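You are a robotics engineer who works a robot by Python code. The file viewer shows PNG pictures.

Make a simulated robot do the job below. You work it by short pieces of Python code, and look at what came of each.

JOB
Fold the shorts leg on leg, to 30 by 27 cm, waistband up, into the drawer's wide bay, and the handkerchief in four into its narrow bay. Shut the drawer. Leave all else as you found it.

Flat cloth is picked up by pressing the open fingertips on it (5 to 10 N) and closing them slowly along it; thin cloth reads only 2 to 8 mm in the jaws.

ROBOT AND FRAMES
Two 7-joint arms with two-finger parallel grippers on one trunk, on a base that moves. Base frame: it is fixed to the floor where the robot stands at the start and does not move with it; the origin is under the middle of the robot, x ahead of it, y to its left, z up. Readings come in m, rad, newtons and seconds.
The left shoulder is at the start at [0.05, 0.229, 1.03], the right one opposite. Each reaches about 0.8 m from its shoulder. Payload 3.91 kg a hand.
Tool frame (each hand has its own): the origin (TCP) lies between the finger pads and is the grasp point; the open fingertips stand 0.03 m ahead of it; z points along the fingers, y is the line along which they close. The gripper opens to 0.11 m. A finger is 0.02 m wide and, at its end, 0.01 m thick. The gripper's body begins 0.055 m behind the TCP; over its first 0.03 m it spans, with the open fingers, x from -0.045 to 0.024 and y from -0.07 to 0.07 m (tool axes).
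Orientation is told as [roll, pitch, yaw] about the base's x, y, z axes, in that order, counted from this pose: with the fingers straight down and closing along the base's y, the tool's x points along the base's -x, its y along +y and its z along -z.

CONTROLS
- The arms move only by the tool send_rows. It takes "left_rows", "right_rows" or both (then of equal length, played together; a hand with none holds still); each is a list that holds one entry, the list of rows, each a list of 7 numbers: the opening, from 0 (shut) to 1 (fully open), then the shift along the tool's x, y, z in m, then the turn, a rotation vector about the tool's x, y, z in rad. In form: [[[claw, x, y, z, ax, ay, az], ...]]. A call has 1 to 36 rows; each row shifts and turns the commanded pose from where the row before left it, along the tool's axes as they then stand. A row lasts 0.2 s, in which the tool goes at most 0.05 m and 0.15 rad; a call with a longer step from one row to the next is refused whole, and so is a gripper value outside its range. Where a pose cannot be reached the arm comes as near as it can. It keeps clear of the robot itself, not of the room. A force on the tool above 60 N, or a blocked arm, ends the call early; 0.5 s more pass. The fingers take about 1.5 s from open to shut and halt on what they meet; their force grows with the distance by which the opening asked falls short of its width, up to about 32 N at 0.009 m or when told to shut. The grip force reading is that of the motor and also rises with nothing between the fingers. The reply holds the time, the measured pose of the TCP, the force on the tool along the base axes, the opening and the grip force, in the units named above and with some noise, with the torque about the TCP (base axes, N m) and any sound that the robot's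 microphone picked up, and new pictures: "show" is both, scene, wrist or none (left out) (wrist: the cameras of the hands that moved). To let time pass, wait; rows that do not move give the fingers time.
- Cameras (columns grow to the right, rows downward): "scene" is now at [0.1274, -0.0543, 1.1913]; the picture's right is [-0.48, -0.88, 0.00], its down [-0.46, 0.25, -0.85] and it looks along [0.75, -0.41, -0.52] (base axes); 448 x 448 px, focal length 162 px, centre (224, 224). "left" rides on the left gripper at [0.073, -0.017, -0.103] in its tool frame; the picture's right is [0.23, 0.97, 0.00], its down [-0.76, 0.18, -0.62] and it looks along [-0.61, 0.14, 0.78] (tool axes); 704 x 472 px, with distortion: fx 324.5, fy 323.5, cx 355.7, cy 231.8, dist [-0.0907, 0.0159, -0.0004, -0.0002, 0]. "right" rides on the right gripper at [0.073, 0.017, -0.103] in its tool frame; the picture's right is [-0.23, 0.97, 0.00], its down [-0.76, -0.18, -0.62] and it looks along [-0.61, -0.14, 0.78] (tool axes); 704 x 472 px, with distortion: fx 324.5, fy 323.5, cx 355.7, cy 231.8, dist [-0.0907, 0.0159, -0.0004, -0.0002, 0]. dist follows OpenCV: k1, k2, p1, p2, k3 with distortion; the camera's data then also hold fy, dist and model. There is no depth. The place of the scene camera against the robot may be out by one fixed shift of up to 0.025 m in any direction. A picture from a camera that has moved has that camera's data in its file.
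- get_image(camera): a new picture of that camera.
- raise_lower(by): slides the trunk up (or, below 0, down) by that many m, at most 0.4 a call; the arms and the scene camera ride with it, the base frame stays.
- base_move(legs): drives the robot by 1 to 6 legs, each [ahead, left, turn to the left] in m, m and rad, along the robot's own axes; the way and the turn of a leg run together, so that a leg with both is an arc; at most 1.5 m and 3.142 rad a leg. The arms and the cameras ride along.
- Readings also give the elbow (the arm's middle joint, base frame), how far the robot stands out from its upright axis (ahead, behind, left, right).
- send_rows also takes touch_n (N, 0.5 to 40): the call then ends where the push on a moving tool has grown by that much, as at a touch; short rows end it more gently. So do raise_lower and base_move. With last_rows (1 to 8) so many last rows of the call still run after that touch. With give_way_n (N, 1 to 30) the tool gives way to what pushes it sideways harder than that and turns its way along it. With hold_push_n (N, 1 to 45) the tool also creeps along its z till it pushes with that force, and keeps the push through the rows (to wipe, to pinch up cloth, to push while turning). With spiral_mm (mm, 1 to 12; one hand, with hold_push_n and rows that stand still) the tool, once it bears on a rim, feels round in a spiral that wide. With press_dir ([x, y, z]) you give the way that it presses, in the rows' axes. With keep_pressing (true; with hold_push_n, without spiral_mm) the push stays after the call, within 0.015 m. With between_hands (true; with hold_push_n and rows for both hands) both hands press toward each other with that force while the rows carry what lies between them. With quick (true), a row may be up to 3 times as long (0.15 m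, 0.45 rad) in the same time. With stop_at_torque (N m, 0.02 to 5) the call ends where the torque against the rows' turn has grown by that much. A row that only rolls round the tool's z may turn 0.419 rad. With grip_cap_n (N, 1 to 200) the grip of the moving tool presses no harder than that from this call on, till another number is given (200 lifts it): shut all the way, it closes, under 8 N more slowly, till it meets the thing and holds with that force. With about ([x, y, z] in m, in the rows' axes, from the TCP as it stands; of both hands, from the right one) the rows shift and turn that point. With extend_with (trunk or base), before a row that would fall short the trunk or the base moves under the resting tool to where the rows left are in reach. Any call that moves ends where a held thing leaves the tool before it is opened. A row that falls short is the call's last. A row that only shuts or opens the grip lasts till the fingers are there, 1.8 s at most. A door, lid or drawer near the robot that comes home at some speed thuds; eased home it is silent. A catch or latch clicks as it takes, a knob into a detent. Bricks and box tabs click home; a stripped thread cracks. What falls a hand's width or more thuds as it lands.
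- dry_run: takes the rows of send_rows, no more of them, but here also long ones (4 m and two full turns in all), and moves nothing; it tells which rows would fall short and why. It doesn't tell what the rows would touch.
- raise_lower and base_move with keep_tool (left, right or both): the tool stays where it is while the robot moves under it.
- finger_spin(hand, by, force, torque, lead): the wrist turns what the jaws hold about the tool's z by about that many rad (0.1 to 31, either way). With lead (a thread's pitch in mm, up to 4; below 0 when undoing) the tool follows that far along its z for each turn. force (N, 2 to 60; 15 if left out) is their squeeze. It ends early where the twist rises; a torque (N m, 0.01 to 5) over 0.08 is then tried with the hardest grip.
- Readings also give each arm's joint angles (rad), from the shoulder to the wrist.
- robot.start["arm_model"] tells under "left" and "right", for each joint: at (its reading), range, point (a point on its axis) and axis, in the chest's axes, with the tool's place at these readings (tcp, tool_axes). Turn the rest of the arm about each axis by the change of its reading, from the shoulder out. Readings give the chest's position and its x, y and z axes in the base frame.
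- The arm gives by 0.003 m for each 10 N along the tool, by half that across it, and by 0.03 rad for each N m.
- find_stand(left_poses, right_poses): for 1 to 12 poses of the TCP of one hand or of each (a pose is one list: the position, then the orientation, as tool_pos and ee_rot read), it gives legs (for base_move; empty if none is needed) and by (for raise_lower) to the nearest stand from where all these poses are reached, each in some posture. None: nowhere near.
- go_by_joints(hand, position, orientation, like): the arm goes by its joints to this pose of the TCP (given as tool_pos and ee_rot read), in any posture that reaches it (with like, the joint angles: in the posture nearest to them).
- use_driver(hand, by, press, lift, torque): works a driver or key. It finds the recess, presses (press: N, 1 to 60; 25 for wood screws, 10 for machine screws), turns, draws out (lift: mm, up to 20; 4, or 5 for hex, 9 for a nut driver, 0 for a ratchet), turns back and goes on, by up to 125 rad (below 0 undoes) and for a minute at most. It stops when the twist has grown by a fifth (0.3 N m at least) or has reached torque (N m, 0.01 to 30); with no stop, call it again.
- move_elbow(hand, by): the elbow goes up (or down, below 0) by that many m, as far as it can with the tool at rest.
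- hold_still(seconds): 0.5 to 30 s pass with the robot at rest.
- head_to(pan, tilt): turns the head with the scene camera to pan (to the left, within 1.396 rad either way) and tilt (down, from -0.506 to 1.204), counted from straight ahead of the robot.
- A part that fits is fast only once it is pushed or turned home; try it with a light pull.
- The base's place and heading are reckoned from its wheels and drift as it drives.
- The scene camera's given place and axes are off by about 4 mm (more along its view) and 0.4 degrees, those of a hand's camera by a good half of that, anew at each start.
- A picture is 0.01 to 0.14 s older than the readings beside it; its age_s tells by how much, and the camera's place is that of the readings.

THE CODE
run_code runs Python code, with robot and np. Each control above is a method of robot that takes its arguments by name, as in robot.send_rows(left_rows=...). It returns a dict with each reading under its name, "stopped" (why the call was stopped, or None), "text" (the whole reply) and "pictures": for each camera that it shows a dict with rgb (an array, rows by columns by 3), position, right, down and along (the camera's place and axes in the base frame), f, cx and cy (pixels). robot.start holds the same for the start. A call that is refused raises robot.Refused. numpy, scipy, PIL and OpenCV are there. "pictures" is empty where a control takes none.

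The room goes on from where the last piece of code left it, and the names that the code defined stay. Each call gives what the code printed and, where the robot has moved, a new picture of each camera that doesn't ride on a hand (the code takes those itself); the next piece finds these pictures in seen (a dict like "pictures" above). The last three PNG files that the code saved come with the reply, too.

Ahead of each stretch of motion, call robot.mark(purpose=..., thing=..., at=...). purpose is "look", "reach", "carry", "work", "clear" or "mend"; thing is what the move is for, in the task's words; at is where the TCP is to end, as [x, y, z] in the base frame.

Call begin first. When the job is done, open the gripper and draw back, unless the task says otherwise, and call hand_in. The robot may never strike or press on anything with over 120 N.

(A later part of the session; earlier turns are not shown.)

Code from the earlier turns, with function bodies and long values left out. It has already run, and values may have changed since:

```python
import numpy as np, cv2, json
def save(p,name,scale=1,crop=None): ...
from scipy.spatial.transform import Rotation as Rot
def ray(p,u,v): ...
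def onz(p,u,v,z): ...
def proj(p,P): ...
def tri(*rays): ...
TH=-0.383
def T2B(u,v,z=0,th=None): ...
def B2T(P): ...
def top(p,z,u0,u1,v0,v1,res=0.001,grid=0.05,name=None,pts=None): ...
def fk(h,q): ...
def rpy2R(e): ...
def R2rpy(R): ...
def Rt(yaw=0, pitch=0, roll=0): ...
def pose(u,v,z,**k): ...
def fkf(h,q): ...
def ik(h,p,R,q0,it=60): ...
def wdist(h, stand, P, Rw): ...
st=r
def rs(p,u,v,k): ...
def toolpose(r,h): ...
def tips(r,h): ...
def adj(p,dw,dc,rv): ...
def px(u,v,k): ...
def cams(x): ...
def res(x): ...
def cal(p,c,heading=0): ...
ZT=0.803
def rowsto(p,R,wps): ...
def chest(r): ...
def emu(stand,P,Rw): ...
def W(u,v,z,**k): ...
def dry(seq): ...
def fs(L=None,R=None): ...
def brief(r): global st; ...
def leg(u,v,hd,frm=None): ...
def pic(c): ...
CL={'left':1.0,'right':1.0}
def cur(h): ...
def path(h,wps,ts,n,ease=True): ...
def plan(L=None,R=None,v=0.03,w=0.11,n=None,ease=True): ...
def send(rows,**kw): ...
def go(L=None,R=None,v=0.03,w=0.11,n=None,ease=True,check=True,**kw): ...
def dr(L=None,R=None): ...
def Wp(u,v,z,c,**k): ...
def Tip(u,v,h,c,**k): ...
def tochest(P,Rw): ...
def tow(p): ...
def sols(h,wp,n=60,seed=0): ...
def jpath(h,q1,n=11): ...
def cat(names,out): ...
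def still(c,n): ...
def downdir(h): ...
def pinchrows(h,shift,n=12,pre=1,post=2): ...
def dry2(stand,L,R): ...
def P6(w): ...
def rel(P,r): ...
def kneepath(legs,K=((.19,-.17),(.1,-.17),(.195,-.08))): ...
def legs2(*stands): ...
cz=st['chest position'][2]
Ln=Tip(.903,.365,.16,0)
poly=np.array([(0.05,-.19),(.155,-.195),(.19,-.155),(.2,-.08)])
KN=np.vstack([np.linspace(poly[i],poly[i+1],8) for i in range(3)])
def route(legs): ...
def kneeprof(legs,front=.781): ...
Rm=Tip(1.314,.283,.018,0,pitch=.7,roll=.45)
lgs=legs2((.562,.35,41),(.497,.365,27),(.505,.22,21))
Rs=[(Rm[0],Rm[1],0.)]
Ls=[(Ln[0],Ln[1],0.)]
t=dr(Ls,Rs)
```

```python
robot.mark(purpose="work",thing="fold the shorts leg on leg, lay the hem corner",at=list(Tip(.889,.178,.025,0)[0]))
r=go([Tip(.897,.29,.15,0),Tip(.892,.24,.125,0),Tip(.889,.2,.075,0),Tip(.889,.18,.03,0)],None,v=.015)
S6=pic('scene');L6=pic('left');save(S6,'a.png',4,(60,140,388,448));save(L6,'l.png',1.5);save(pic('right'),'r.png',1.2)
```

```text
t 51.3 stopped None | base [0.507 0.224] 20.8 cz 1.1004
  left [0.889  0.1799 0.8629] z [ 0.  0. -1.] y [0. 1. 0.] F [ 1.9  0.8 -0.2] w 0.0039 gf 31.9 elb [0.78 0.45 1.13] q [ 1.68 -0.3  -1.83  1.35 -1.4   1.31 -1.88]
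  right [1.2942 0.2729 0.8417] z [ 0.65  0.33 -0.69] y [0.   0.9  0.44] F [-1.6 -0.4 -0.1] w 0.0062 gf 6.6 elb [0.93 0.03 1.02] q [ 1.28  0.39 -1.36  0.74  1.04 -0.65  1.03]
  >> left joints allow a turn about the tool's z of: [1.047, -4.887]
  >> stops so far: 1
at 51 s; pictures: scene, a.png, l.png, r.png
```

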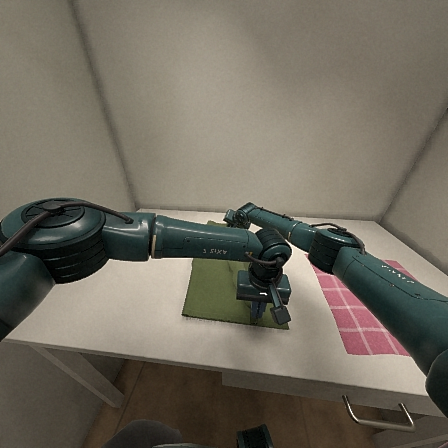

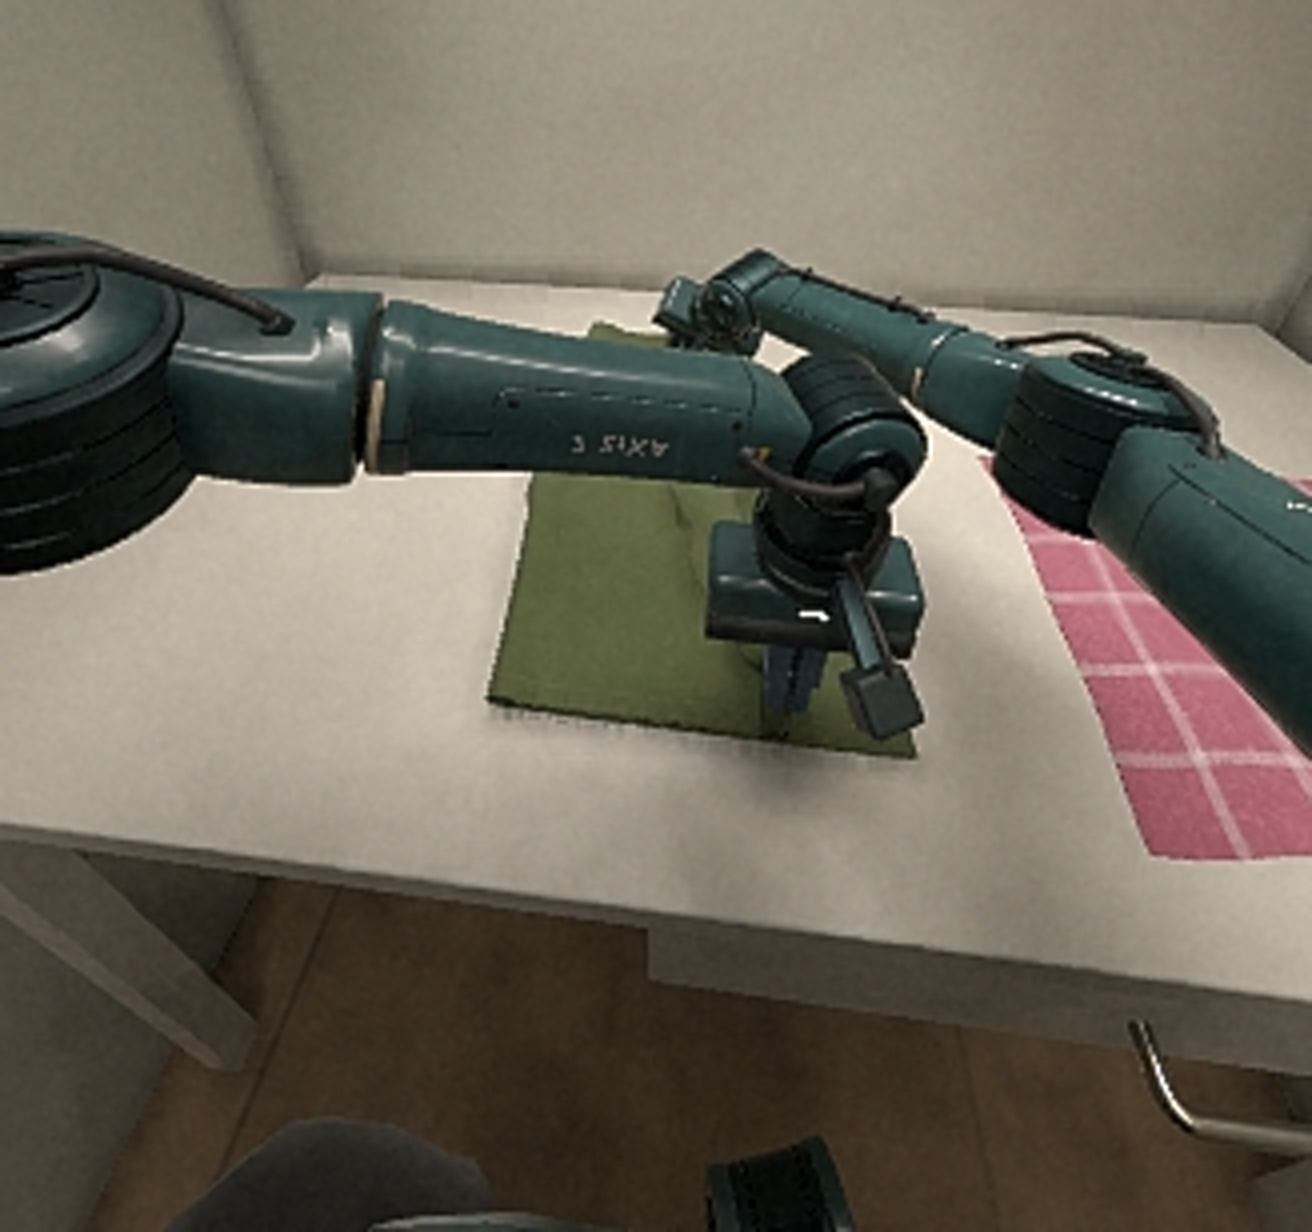

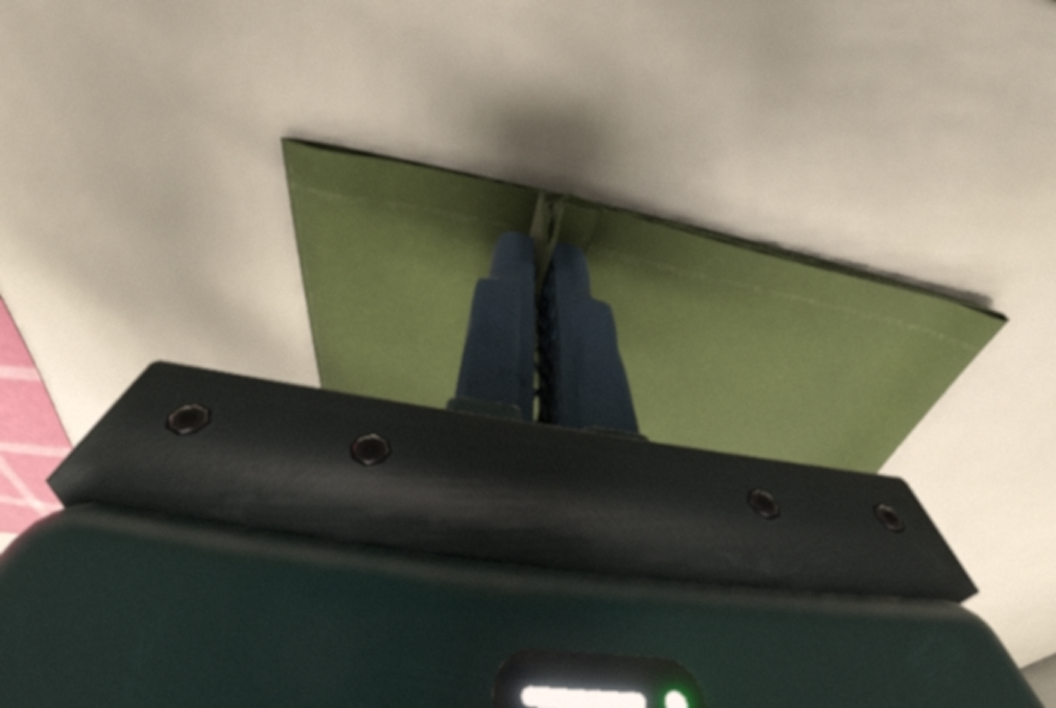

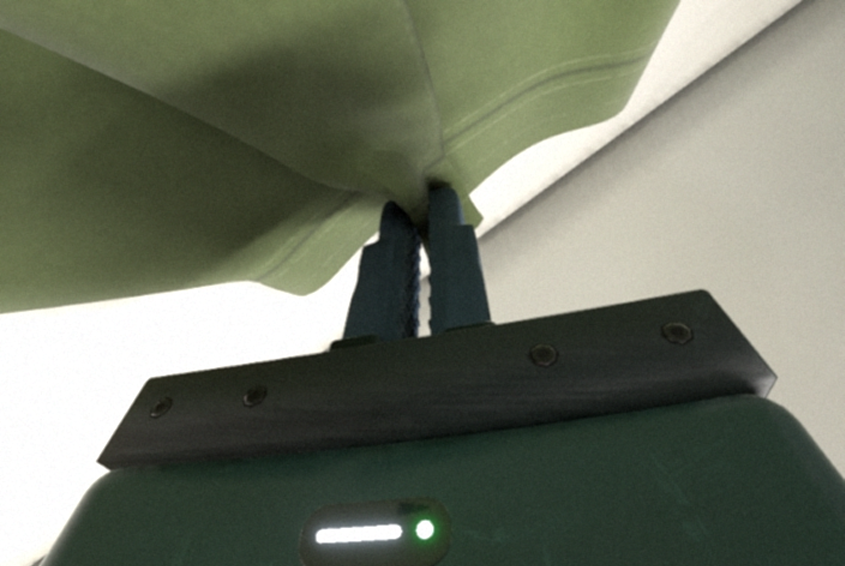

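```python
print(dr([Tip(.889,.173,.007,0),Tip(.889,.16,.007,.2),Tip(.889,.075,.007,.2)],[Tip(1.314,.281,.013,0,pitch=.72,roll=.2),Tip(1.314,.27,.013,.2,pitch=.72,roll=.1),Tip(1.314,.19,.013,.2,pitch=.65,roll=0)]))
print(dr([Tip(.889,.173,.007,0),Tip(.889,.16,.007,.2),Tip(.889,.075,.007,.2,roll=-.15)],[Tip(1.314,.281,.013,0,pitch=.72,roll=.2),Tip(1.314,.27,.013,.2,pitch=.72,roll=.1),Tip(1.314,.19,.013,.2,pitch=.65,roll=0)]))
top(L6,ZT+.004,0.8,1.05,0.05,0.45,res=0.0005,grid=.02,name='tl.png')
top(pic('right'),ZT+.002,1.15,1.45,0.1,0.5,res=0.0005,grid=.02,name='tr.png')
```

```text
left hand would fall short: row 3 (row 3: joint 2 at its end (1 is at the shoulder); short by 0.062 m and 0.0 rad; no clear posture reaches the last pose from here; it does with the base -0.071 m ahead and -0.071 to the left; it does with the tool turned by [-0.489, 0.192, 0.0] rad about the base axes; with extend_with the robot looks for a place from which the rows are in reach)
left hand would fall short: row 3 (row 3: joint 2 at its end (1 is at the shoulder); short by 0.044 m and 0.07 rad; no clear posture reaches the last pose from here; it does with the base -0.071 m ahead and -0.071 to the left; it does with the tool turned by [-0.244, 0.105, 0.0] rad about the base axes; with extend_with the robot looks for a place from which the rows are in reach)
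at 51 s; pictures: scene, tl.png, tr.png
```

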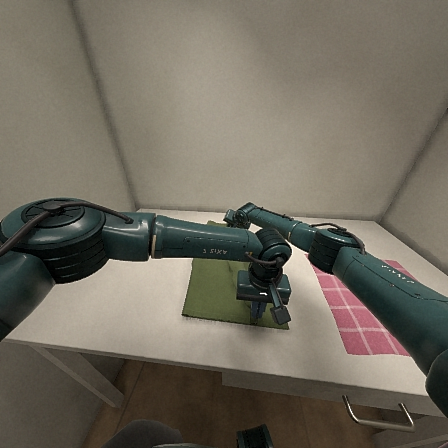

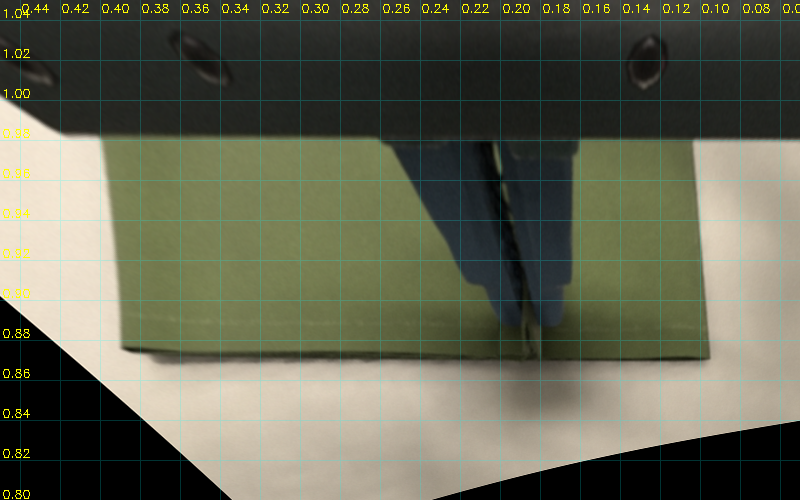

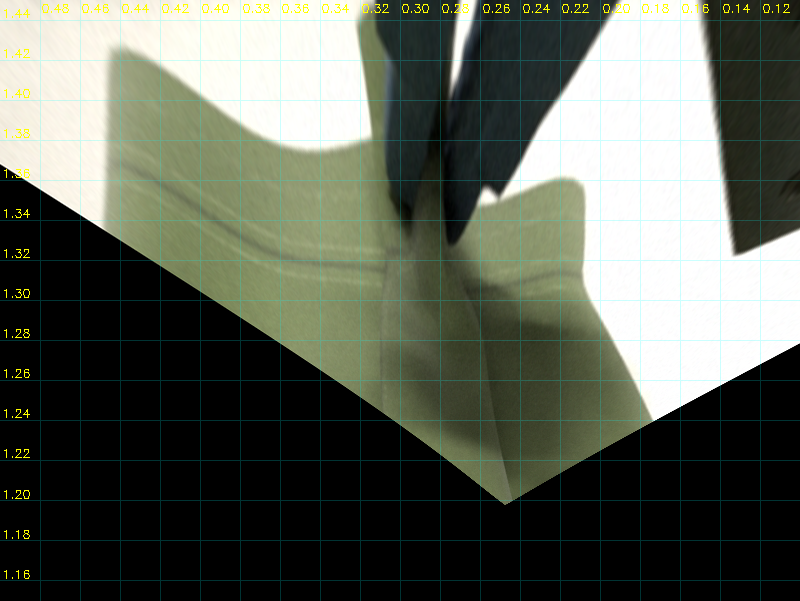

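```python
def Fin(u,v,h,c,side,**k):
    # place one fingertip (side=+1: the finger on tool +y) at (u,v,h)
    R=Rt(**k);return (T2B(u,v,ZT+h)-R@np.array([0,side*(c*.055+.005),0.03]),R,c)
Lsw=[Fin(.889,.172,.008,.2,1),Fin(.889,.14,.009,.22,1,roll=-.2),Fin(.889,.10,.010,.22,1,roll=-.48)]
Rsw=[Fin(1.314,.283,.015,.2,1,pitch=.72,roll=.1),Fin(1.316,.25,.014,.22,1,pitch=.7,roll=0),Fin(1.32,.215,.014,.22,1,pitch=.68,roll=-.05)]
Ld=Tip(.889,.172,.008,0);Rd=Tip(1.314,.281,.014,0,pitch=.72,roll=.2)
print(dr([Ld]+Lsw,[Rd]+Rsw))
robot.mark(purpose="work",thing="fold the shorts leg on leg, lay both corners",at=list(Ld[0]))
r=go([Ld],[Rd],v=.008,w=.06)
save(pic('left'),'l.png',1.2);save(pic('right'),'r.png',1.2)
```

```text
every row is in reach
t 52.8 stopped None | base [0.507 0.224] 20.8 cz 1.1005
  left [0.8894 0.1718 0.8447] z [ 0.  0. -1.] y [0. 1. 0.] F [0.3 2.1 8.4] w 0.0039 gf 31.5 elb [0.78 0.44 1.12] q [ 1.64 -0.34 -1.86  1.31 -1.42  1.29 -1.88]
  right [1.2941 0.2765 0.84  ] z [ 0.66  0.15 -0.74] y [0.   0.98 0.2 ] F [-1.9 -0.2  0.3] w 0.0062 gf 6.6 elb [0.93 0.07 1.03] q [ 1.33  0.27 -1.45  0.62  0.93 -0.79  1.01]
  >> left joints allow a turn about the tool's z of: [1.047, -4.887]
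  >> right joints allow a turn about the tool's z of: [2.094, -4.014]
  >> stops so far: 1
at 53 s; pictures: scene, l.png, r.png
```

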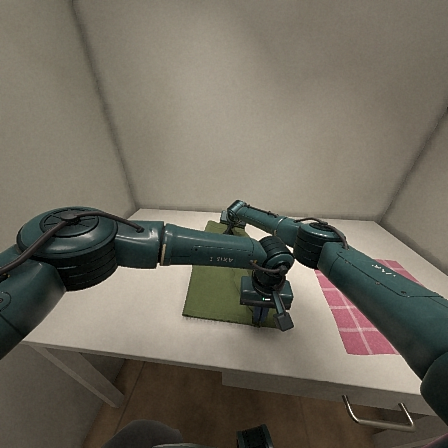

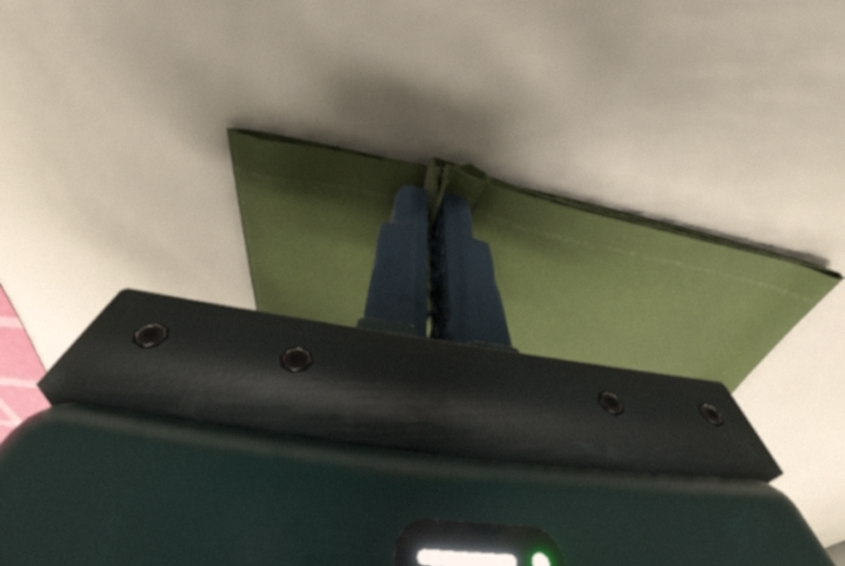

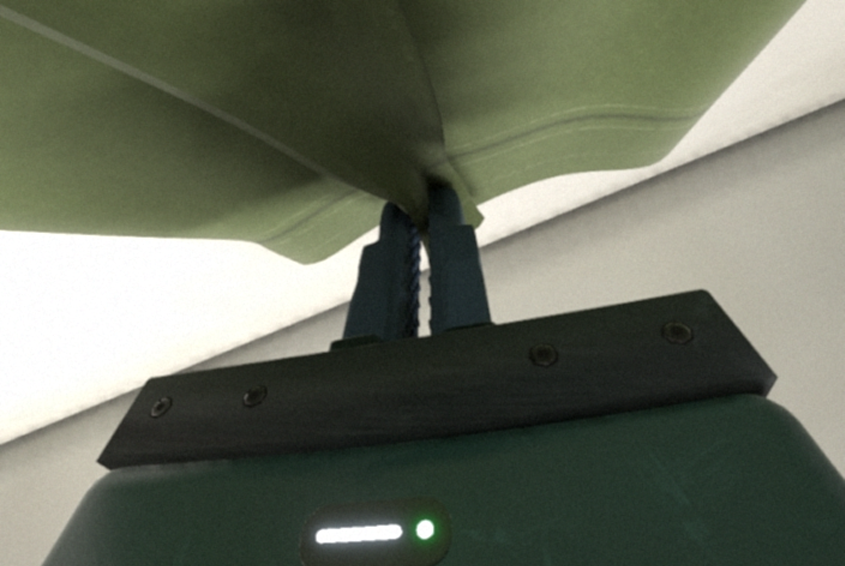

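```python
robot.mark(purpose="work",thing="shorts, wipe the turned-back edge flat",at=list(Lsw[-1][0]))
r=go([Fin(.889,.177,.0135,.2,1),Fin(.889,.155,.0115,.22,1,roll=-.1)],[Fin(1.314,.287,.015,.2,1,pitch=.72,roll=.12),Fin(1.315,.266,.013,.22,1,pitch=.71,roll=.03)],v=.007,w=.05)
save(pic('left'),'l.png',1.2);save(pic('right'),'r.png',1.2);save(pic('scene'),'a.png',5,(140,180,340,380))
```

```text
t 54.2 stopped None | base [0.507 0.224] 20.8 cz 1.1004
  left [0.8885 0.1406 0.8438] z [-0.   -0.11 -0.99] y [-0.    0.99 -0.11] F [0.  0.4 1. ] w 0.023 gf 0.1 elb [0.78 0.43 1.1 ] q [ 1.6  -0.36 -1.83  1.28 -1.43  1.22 -1.88]
  right [1.2962 0.2479 0.8376] z [ 0.65  0.02 -0.76] y [-0.    1.    0.03] F [-0.1  0.1 -0.1] w 0.0226 gf 0.5 elb [0.93 0.07 1.03] q [ 1.35  0.28 -1.49  0.61  0.88 -0.88  0.95]
  >> left joints allow a turn about the tool's z of: [1.047, -4.887]
  >> right joints allow a turn about the tool's z of: [2.094, -4.014]
  >> stops so far: 1
at 54 s; pictures: scene, l.png, r.png, a.png
```

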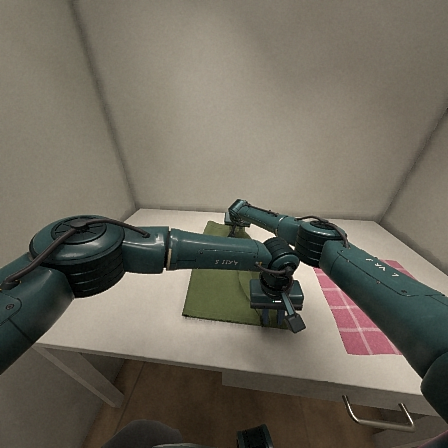

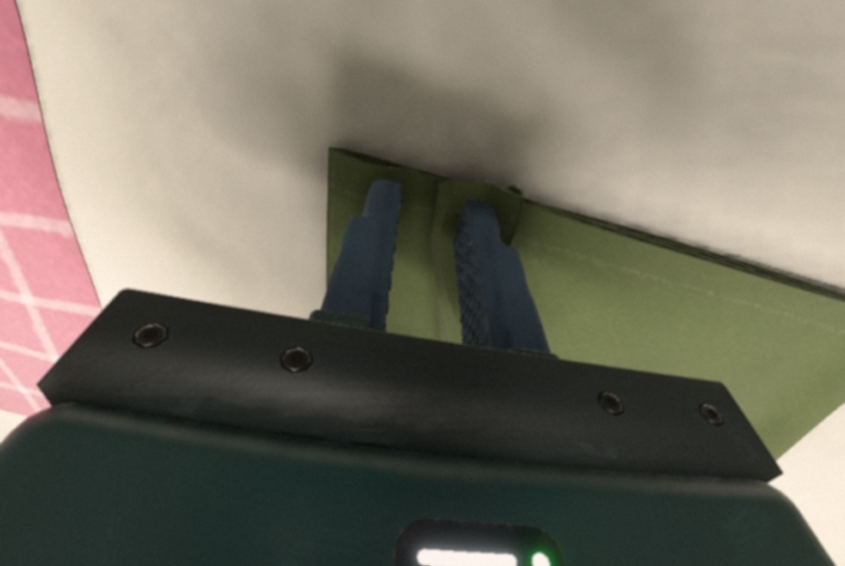

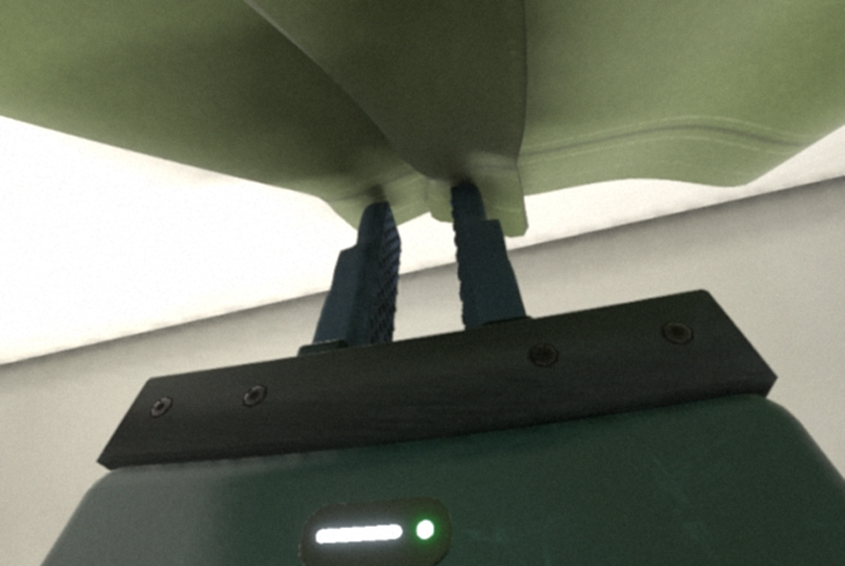

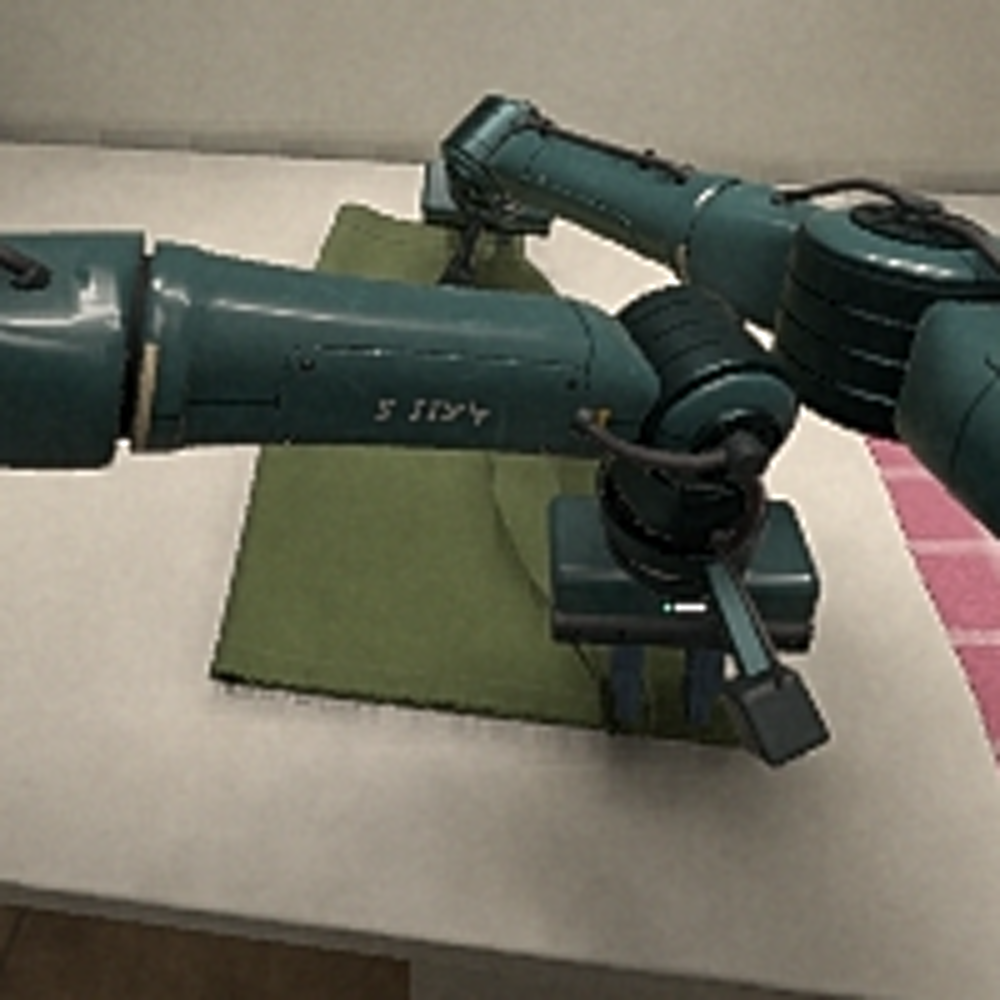

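```python
r=go([Fin(.889,.13,.0108,.22,1,roll=-.28),Fin(.889,.10,.0108,.22,1,roll=-.48)],[Fin(1.317,.24,.0115,.22,1,pitch=.7,roll=-.03),Fin(1.32,.212,.0115,.22,1,pitch=.68,roll=-.08)],v=.008,w=.06)
save(pic('left'),'l.png',1.2);save(pic('right'),'r.png',1.2);save(pic('scene'),'a.png',5,(140,180,340,380))
```

```text
t 56.0 stopped None | base [0.507 0.224] 20.8 cz 1.1003
  left [0.8891 0.0991 0.8475] z [-0.   -0.46 -0.89] y [ 0.    0.89 -0.46] F [-0.3  0.4  0.7] w 0.023 gf 0.2 elb [0.78 0.46 1.07] q [ 1.47 -0.26 -1.74  1.35 -1.46  0.96 -1.95]
  right [1.3006 0.1973 0.8393] z [ 0.63 -0.06 -0.78] y [-0.    1.   -0.08] F [-0.1 -0.  -0.2] w 0.0222 gf 0.2 elb [0.94 0.04 1.04] q [ 1.35  0.36 -1.49  0.67  0.88 -0.96  0.86]
  >> left joints allow a turn about the tool's z of: [1.047, -5.236]
  >> right joints allow a turn about the tool's z of: [2.269, -3.84]
  >> stops so far: 1
at 56 s; pictures: scene, l.png, r.png, a.png
```

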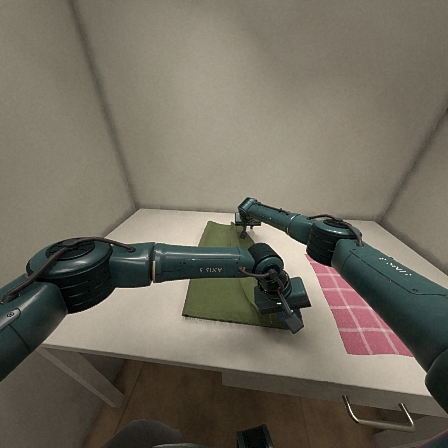

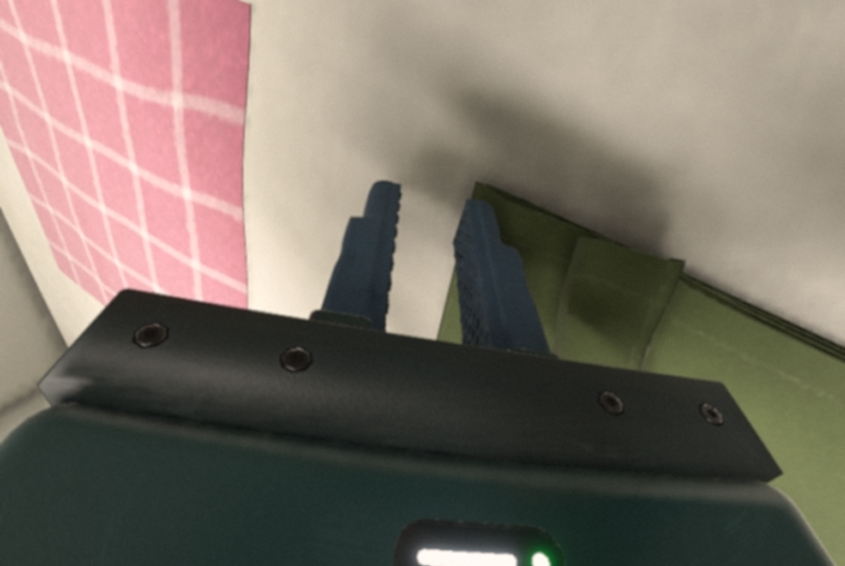

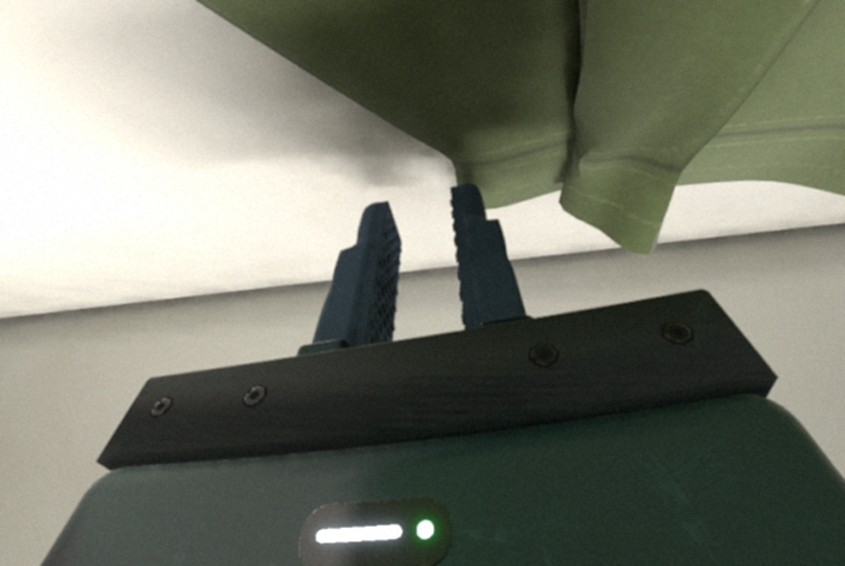

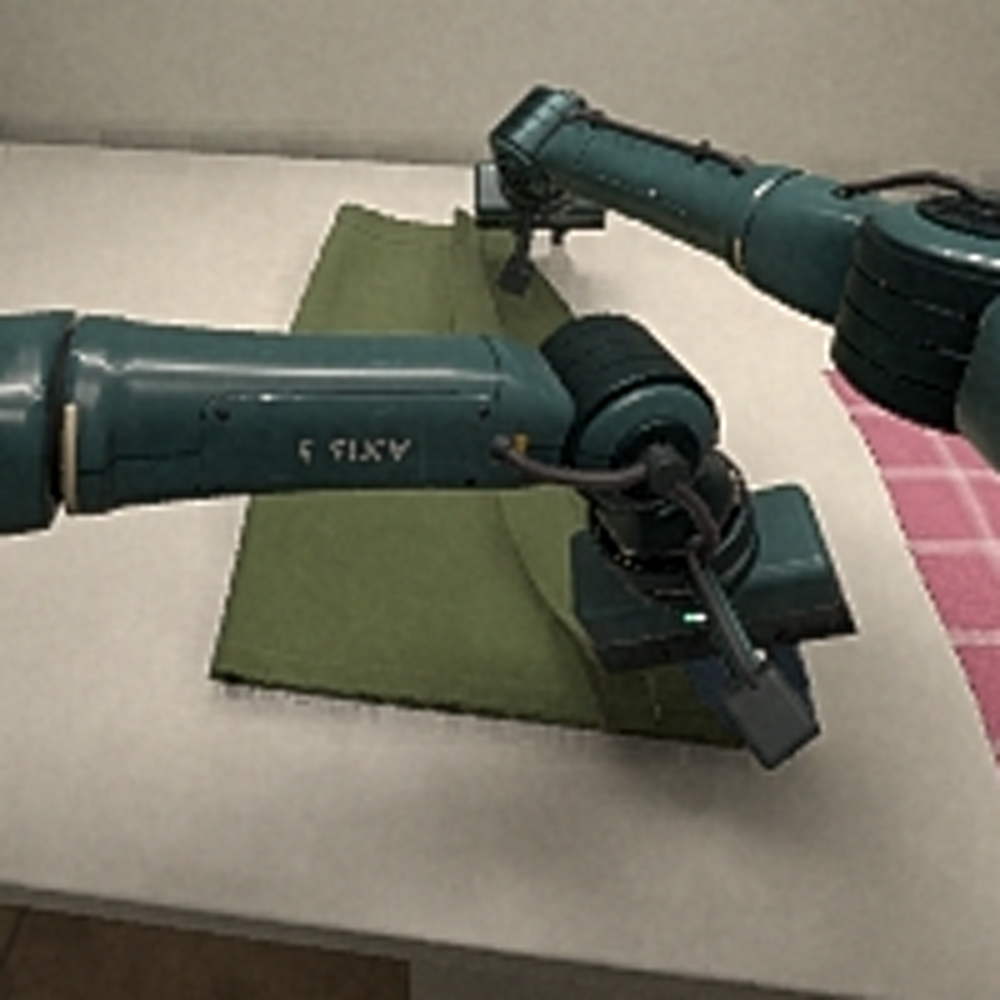

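```python
robot.mark(purpose="mend",thing="shorts, turned-back side edge",at=list(Tip(1.31,.33,.02,0,pitch=.7)[0]))
r=go([Tip(.90,.11,.06,.1,roll=-.35),Tip(.96,.28,.13,0,pitch=.15)],[Tip(1.31,.21,.06,.1,pitch=.68),Tip(1.27,.31,.09,0,pitch=.62,roll=.1)],v=.025)
L7=pic('left');R7=pic('right');S7=pic('scene')
save(L7,'l.png',1.5);save(R7,'r.png',1.5)
top(L7,ZT+.008,0.8,1.45,0.0,0.5,res=0.0008,name='tl.png');top(R7,ZT+.008,0.8,1.45,0.0,0.5,res=0.0008,name='tr.png');cat(['tl.png','tr.png'],'t.png')
```

```text
t 58.6 stopped None | base [0.507 0.224] 20.8 cz 1.1004
  left [0.9562 0.2802 0.9625] z [ 0.15 -0.   -0.99] y [0. 1. 0.] F [ 0.4 -0.1  0. ] w 0.0 gf 25.4 elb [0.76 0.53 1.18] q [ 1.83 -0.03 -1.72  1.41 -1.42  1.39 -2.08]
  right [1.2523 0.3073 0.9163] z [ 0.58  0.08 -0.81] y [0.  1.  0.1] F [ 0.  -0.3 -0.4] w 0.0 gf 25.1 elb [0.94 0.07 1.07] q [ 1.47  0.28 -1.46  0.82  0.98 -1.13  1.04]
  >> left joints allow a turn about the tool's z of: [0.873, -5.411]
  >> right joints allow a turn about the tool's z of: [2.094, -4.014]
  >> stops so far: 1
at 59 s; pictures: scene, l.png, r.png, t.png
```

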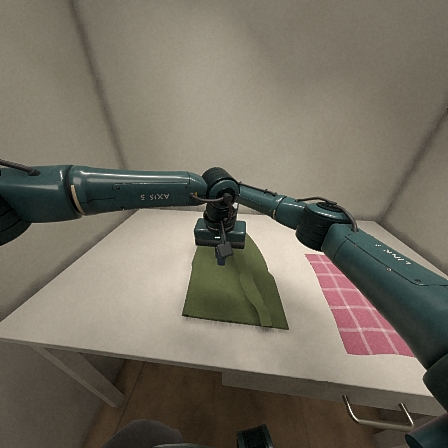

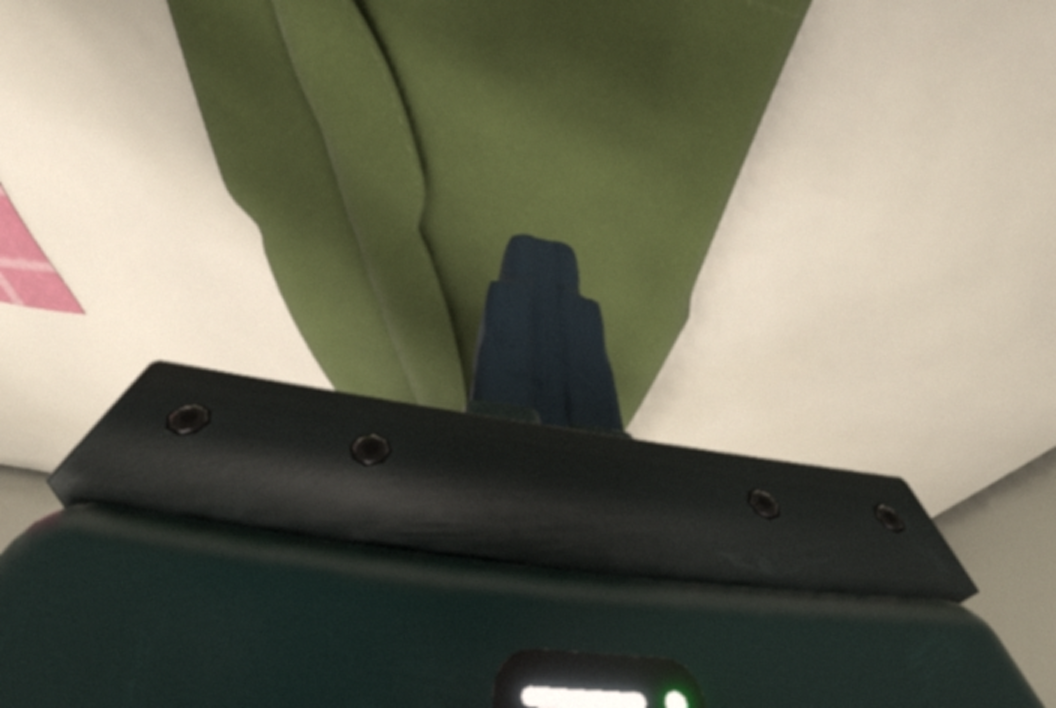

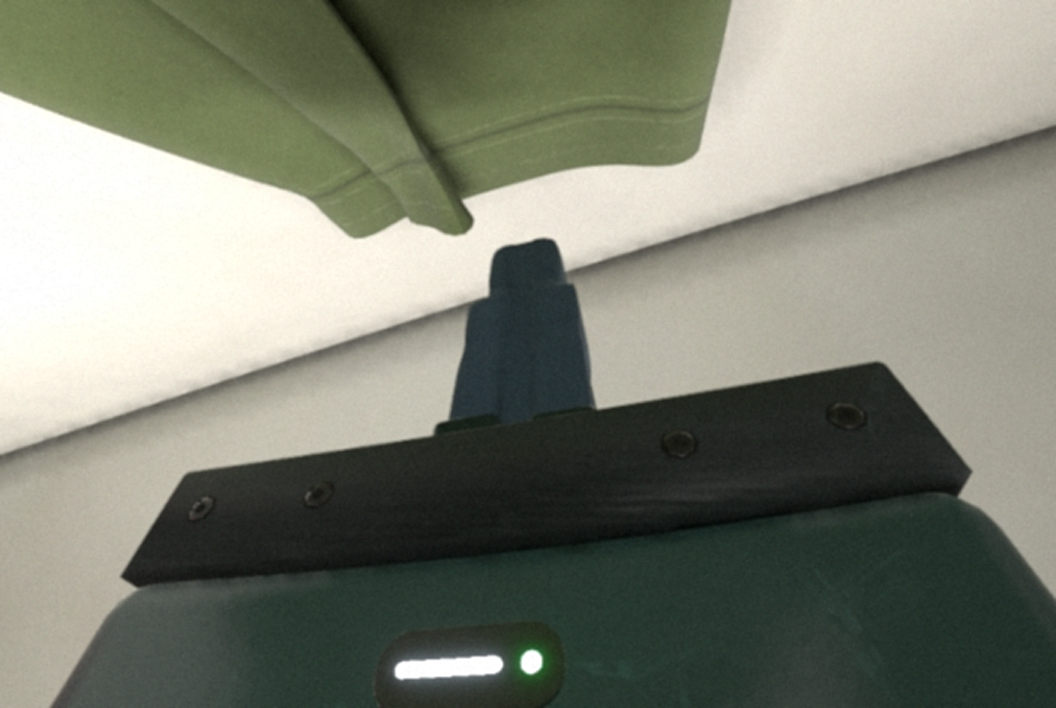

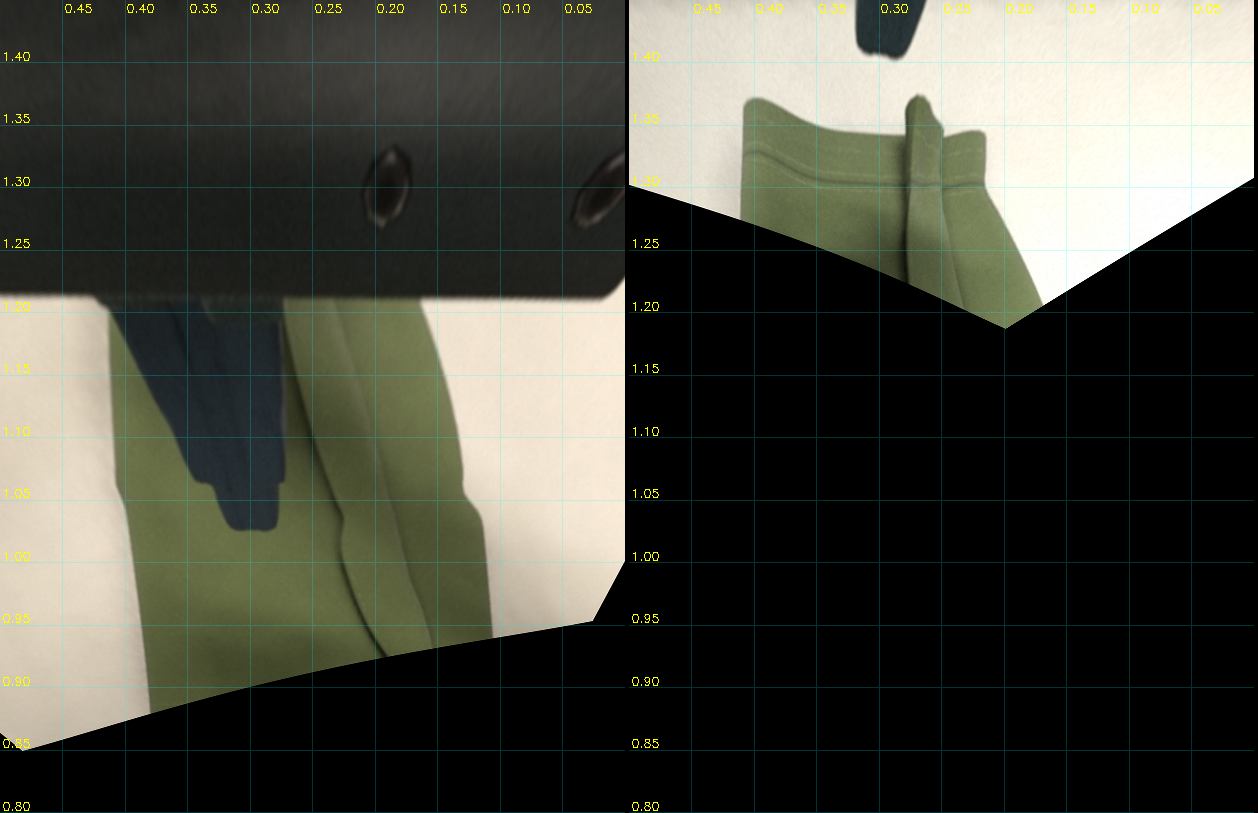

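```python
r=go([Tip(.95,.36,.135,.3,pitch=.1),Tip(.93,.45,.14,.5)],[Tip(1.20,.303,.055,0,pitch=.4),Tip(1.17,.297,.014,0,pitch=.25)],v=.025)
def lin(h,d,n,c=None):
    R=cur(h)[1];c=CL[h] if c is None else c
    return [[float(c)]+list(map(float,R.T@d/n))+[0,0,0] for _ in range(n)]
r=send({'right_rows':[lin('right',np.array([0,0,-.016]),8)]},touch_n=1.5)
save(pic('right'),'r.png',1.5)
```

```text
t 60.4 stopped None | base [0.507 0.224] 20.8 cz 1.1005
  left [0.929  0.4506 0.9728] z [-0.   -0.01 -1.  ] y [-0.  1. -0.] F [0.1 0.1 0.2] w 0.0554 gf 0.1 elb [0.7  0.65 1.18] q [ 1.84  0.39 -1.74  1.56 -1.32  1.51 -2.37]
  right [1.1631 0.2977 0.8461] z [ 0.25  0.   -0.97] y [-0.  1.  0.] F [-0.4  0.1  0. ] w 0.0 gf 24.5 elb [0.94 0.06 1.05] q [ 1.38  0.32 -1.44  0.96  1.18 -1.39  1.02]
  >> left joints allow a turn about the tool's z of: [0.524, -5.76]
  >> right joints allow a turn about the tool's z of: [2.094, -4.014]
  >> stops so far: 1
t 62.9 stopped stopped in row 8 (right hand): the force on the tool changed by as much as was asked; the commanded pose now lies on the row's line, as far along as the tool got | base [0.507 0.224] 20.8 cz 1.1005
  left [0.9292 0.4499 0.9731] z [-0. -0. -1.] y [-0.  1. -0.] F [-0.2  0.2  0.2] w 0.0554 gf 0.0 elb [0.7  0.65 1.18] q [ 1.84  0.39 -1.74  1.56 -1.32  1.51 -2.36]
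  right [1.1627 0.2968 0.832 ] z [ 0.25  0.   -0.97] y [-0.  1.  0.] F [ 0.3 -0.1  1. ] w 0.0 gf 25.0 elb [0.94 0.06 1.04] q [ 1.36  0.31 -1.44  0.95  1.16 -1.37  1.02]
  >> right joints allow a turn about the tool's z of: [2.094, -4.014]
  >> stops so far: 1
  >> stopped in row 8 (right hand): the force on the tool changed by as much as was asked; the commanded pose now lies on the row's line, as far along as the tool got
at 63 s; pictures: scene, r.png
```

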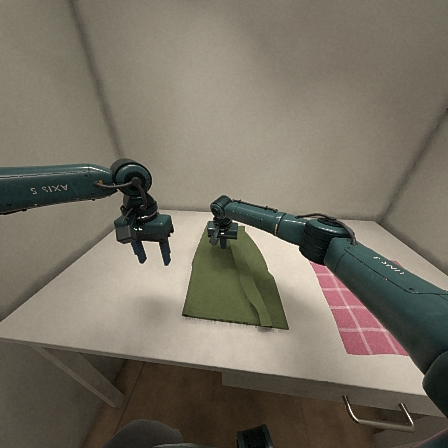

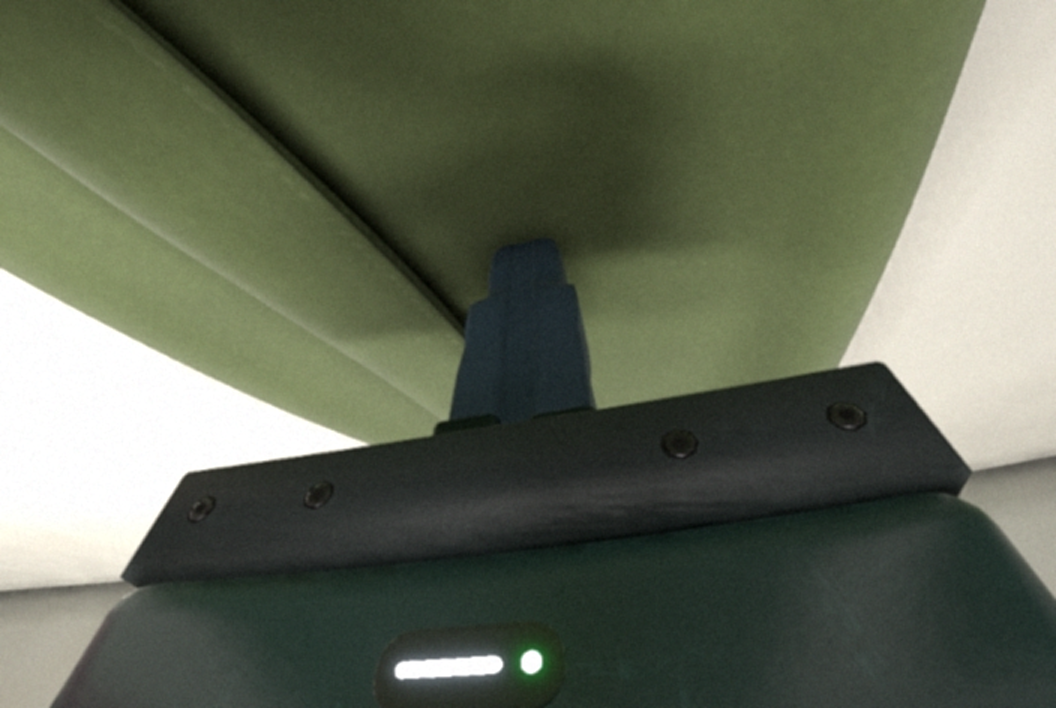

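```python
robot.mark(purpose="mend",thing="shorts, turn the side edge out flat",at=list(Tip(1.195,.17,.01,0,pitch=.25)[0]))
r=go(None,[Tip(1.171,.292,.002,0,pitch=.25),Tip(1.183,.228,.002,0,pitch=.25)],v=.008)
save(pic('right'),'r.png',1.5);save(pic('scene'),'a.png',5,(140,180,340,380))
```

```text
t 65.0 stopped None | base [0.507 0.224] 20.8 cz 1.1005
  left [0.9292 0.4499 0.9731] z [-0. -0. -1.] y [-0.  1. -0.] F [-0.2 -0.1  0.2] w 0.0554 gf 0.1 elb [0.7  0.65 1.18] q [ 1.84  0.39 -1.74  1.56 -1.32  1.51 -2.36]
  right [1.1751 0.2281 0.8335] z [ 0.25  0.   -0.97] y [-0.  1.  0.] F [-0.1  0.5  0. ] w 0.0 gf 24.9 elb [ 0.94 -0.    1.04] q [ 1.34  0.5  -1.41  1.09  1.17 -1.37  0.96]
  >> right joints allow a turn about the tool's z of: [2.094, -4.014]
  >> stops so far: 1
at 66 s; pictures: scene, r.png, a.png
```

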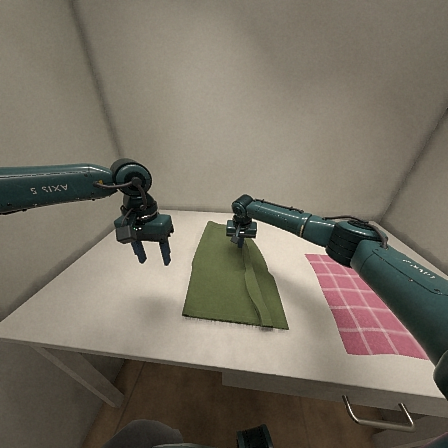

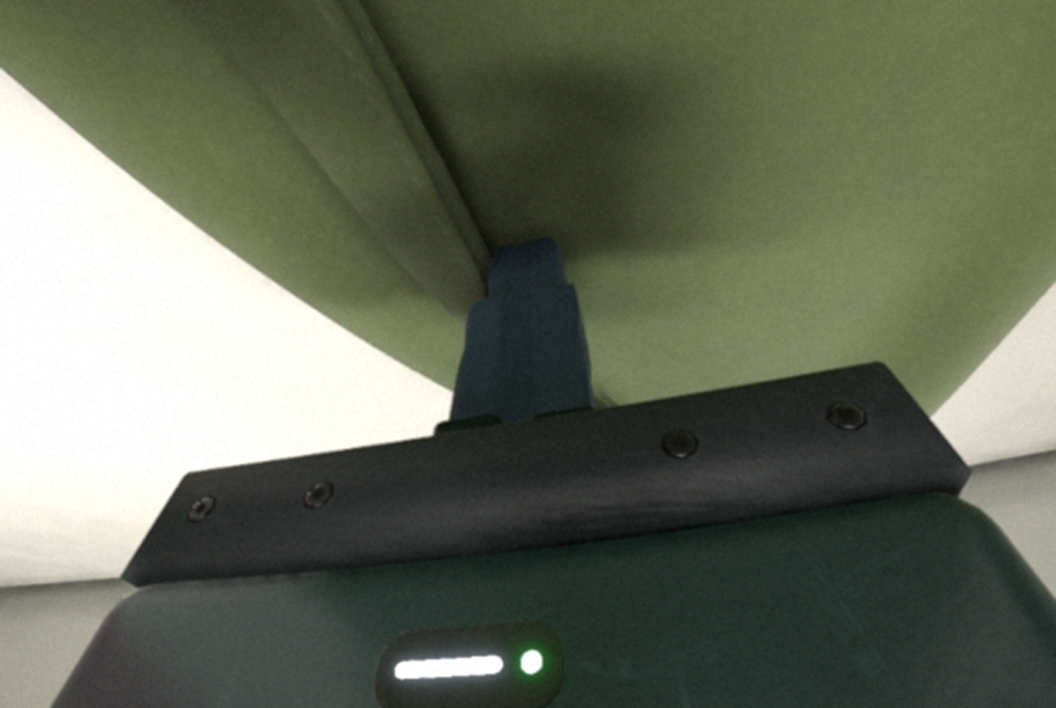

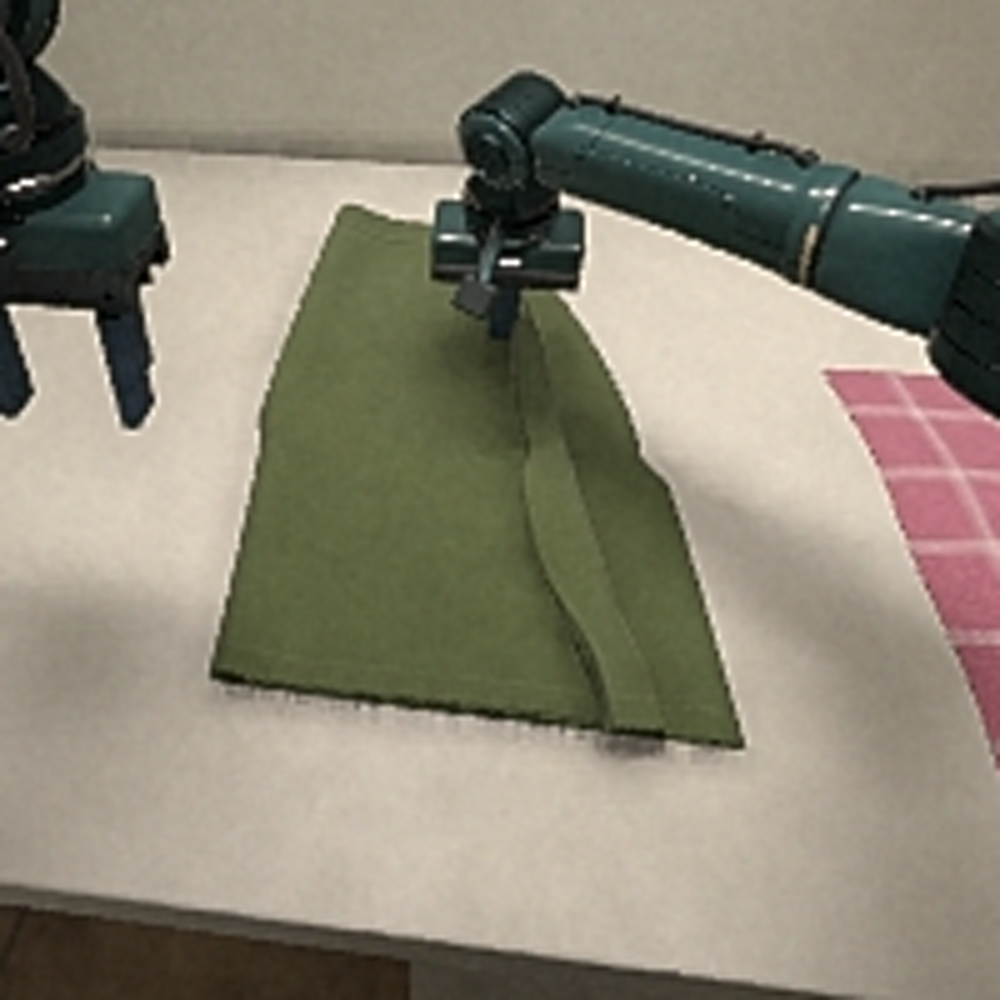

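```python
r=go(None,[Tip(1.186,.195,.003,0,pitch=.25),Tip(1.186,.168,.007,0,pitch=.25),Tip(1.184,.152,.018,0,pitch=.25)],v=.008)
save(pic('right'),'r.png',1.5);save(pic('scene'),'a.png',5,(140,180,340,380))
```

```text
t 68.3 stopped None | base [0.507 0.224] 20.8 cz 1.1007
  left [0.9292 0.4501 0.9731] z [-0. -0. -1.] y [-0.  1. -0.] F [-0.3  0.1  0.2] w 0.0554 gf 0.1 elb [0.7  0.65 1.18] q [ 1.84  0.39 -1.74  1.56 -1.32  1.51 -2.36]
  right [1.1769 0.1522 0.8509] z [ 0.25  0.   -0.97] y [-0.  1.  0.] F [-0.3 -0.  -0.4] w 0.0 gf 24.9 elb [ 0.93 -0.07  1.05] q [ 1.34  0.72 -1.4   1.26  1.21 -1.38  0.91]
  >> right joints allow a turn about the tool's z of: [2.094, -3.84]
  >> stops so far: 1
at 68 s; pictures: scene, r.png, a.png
```

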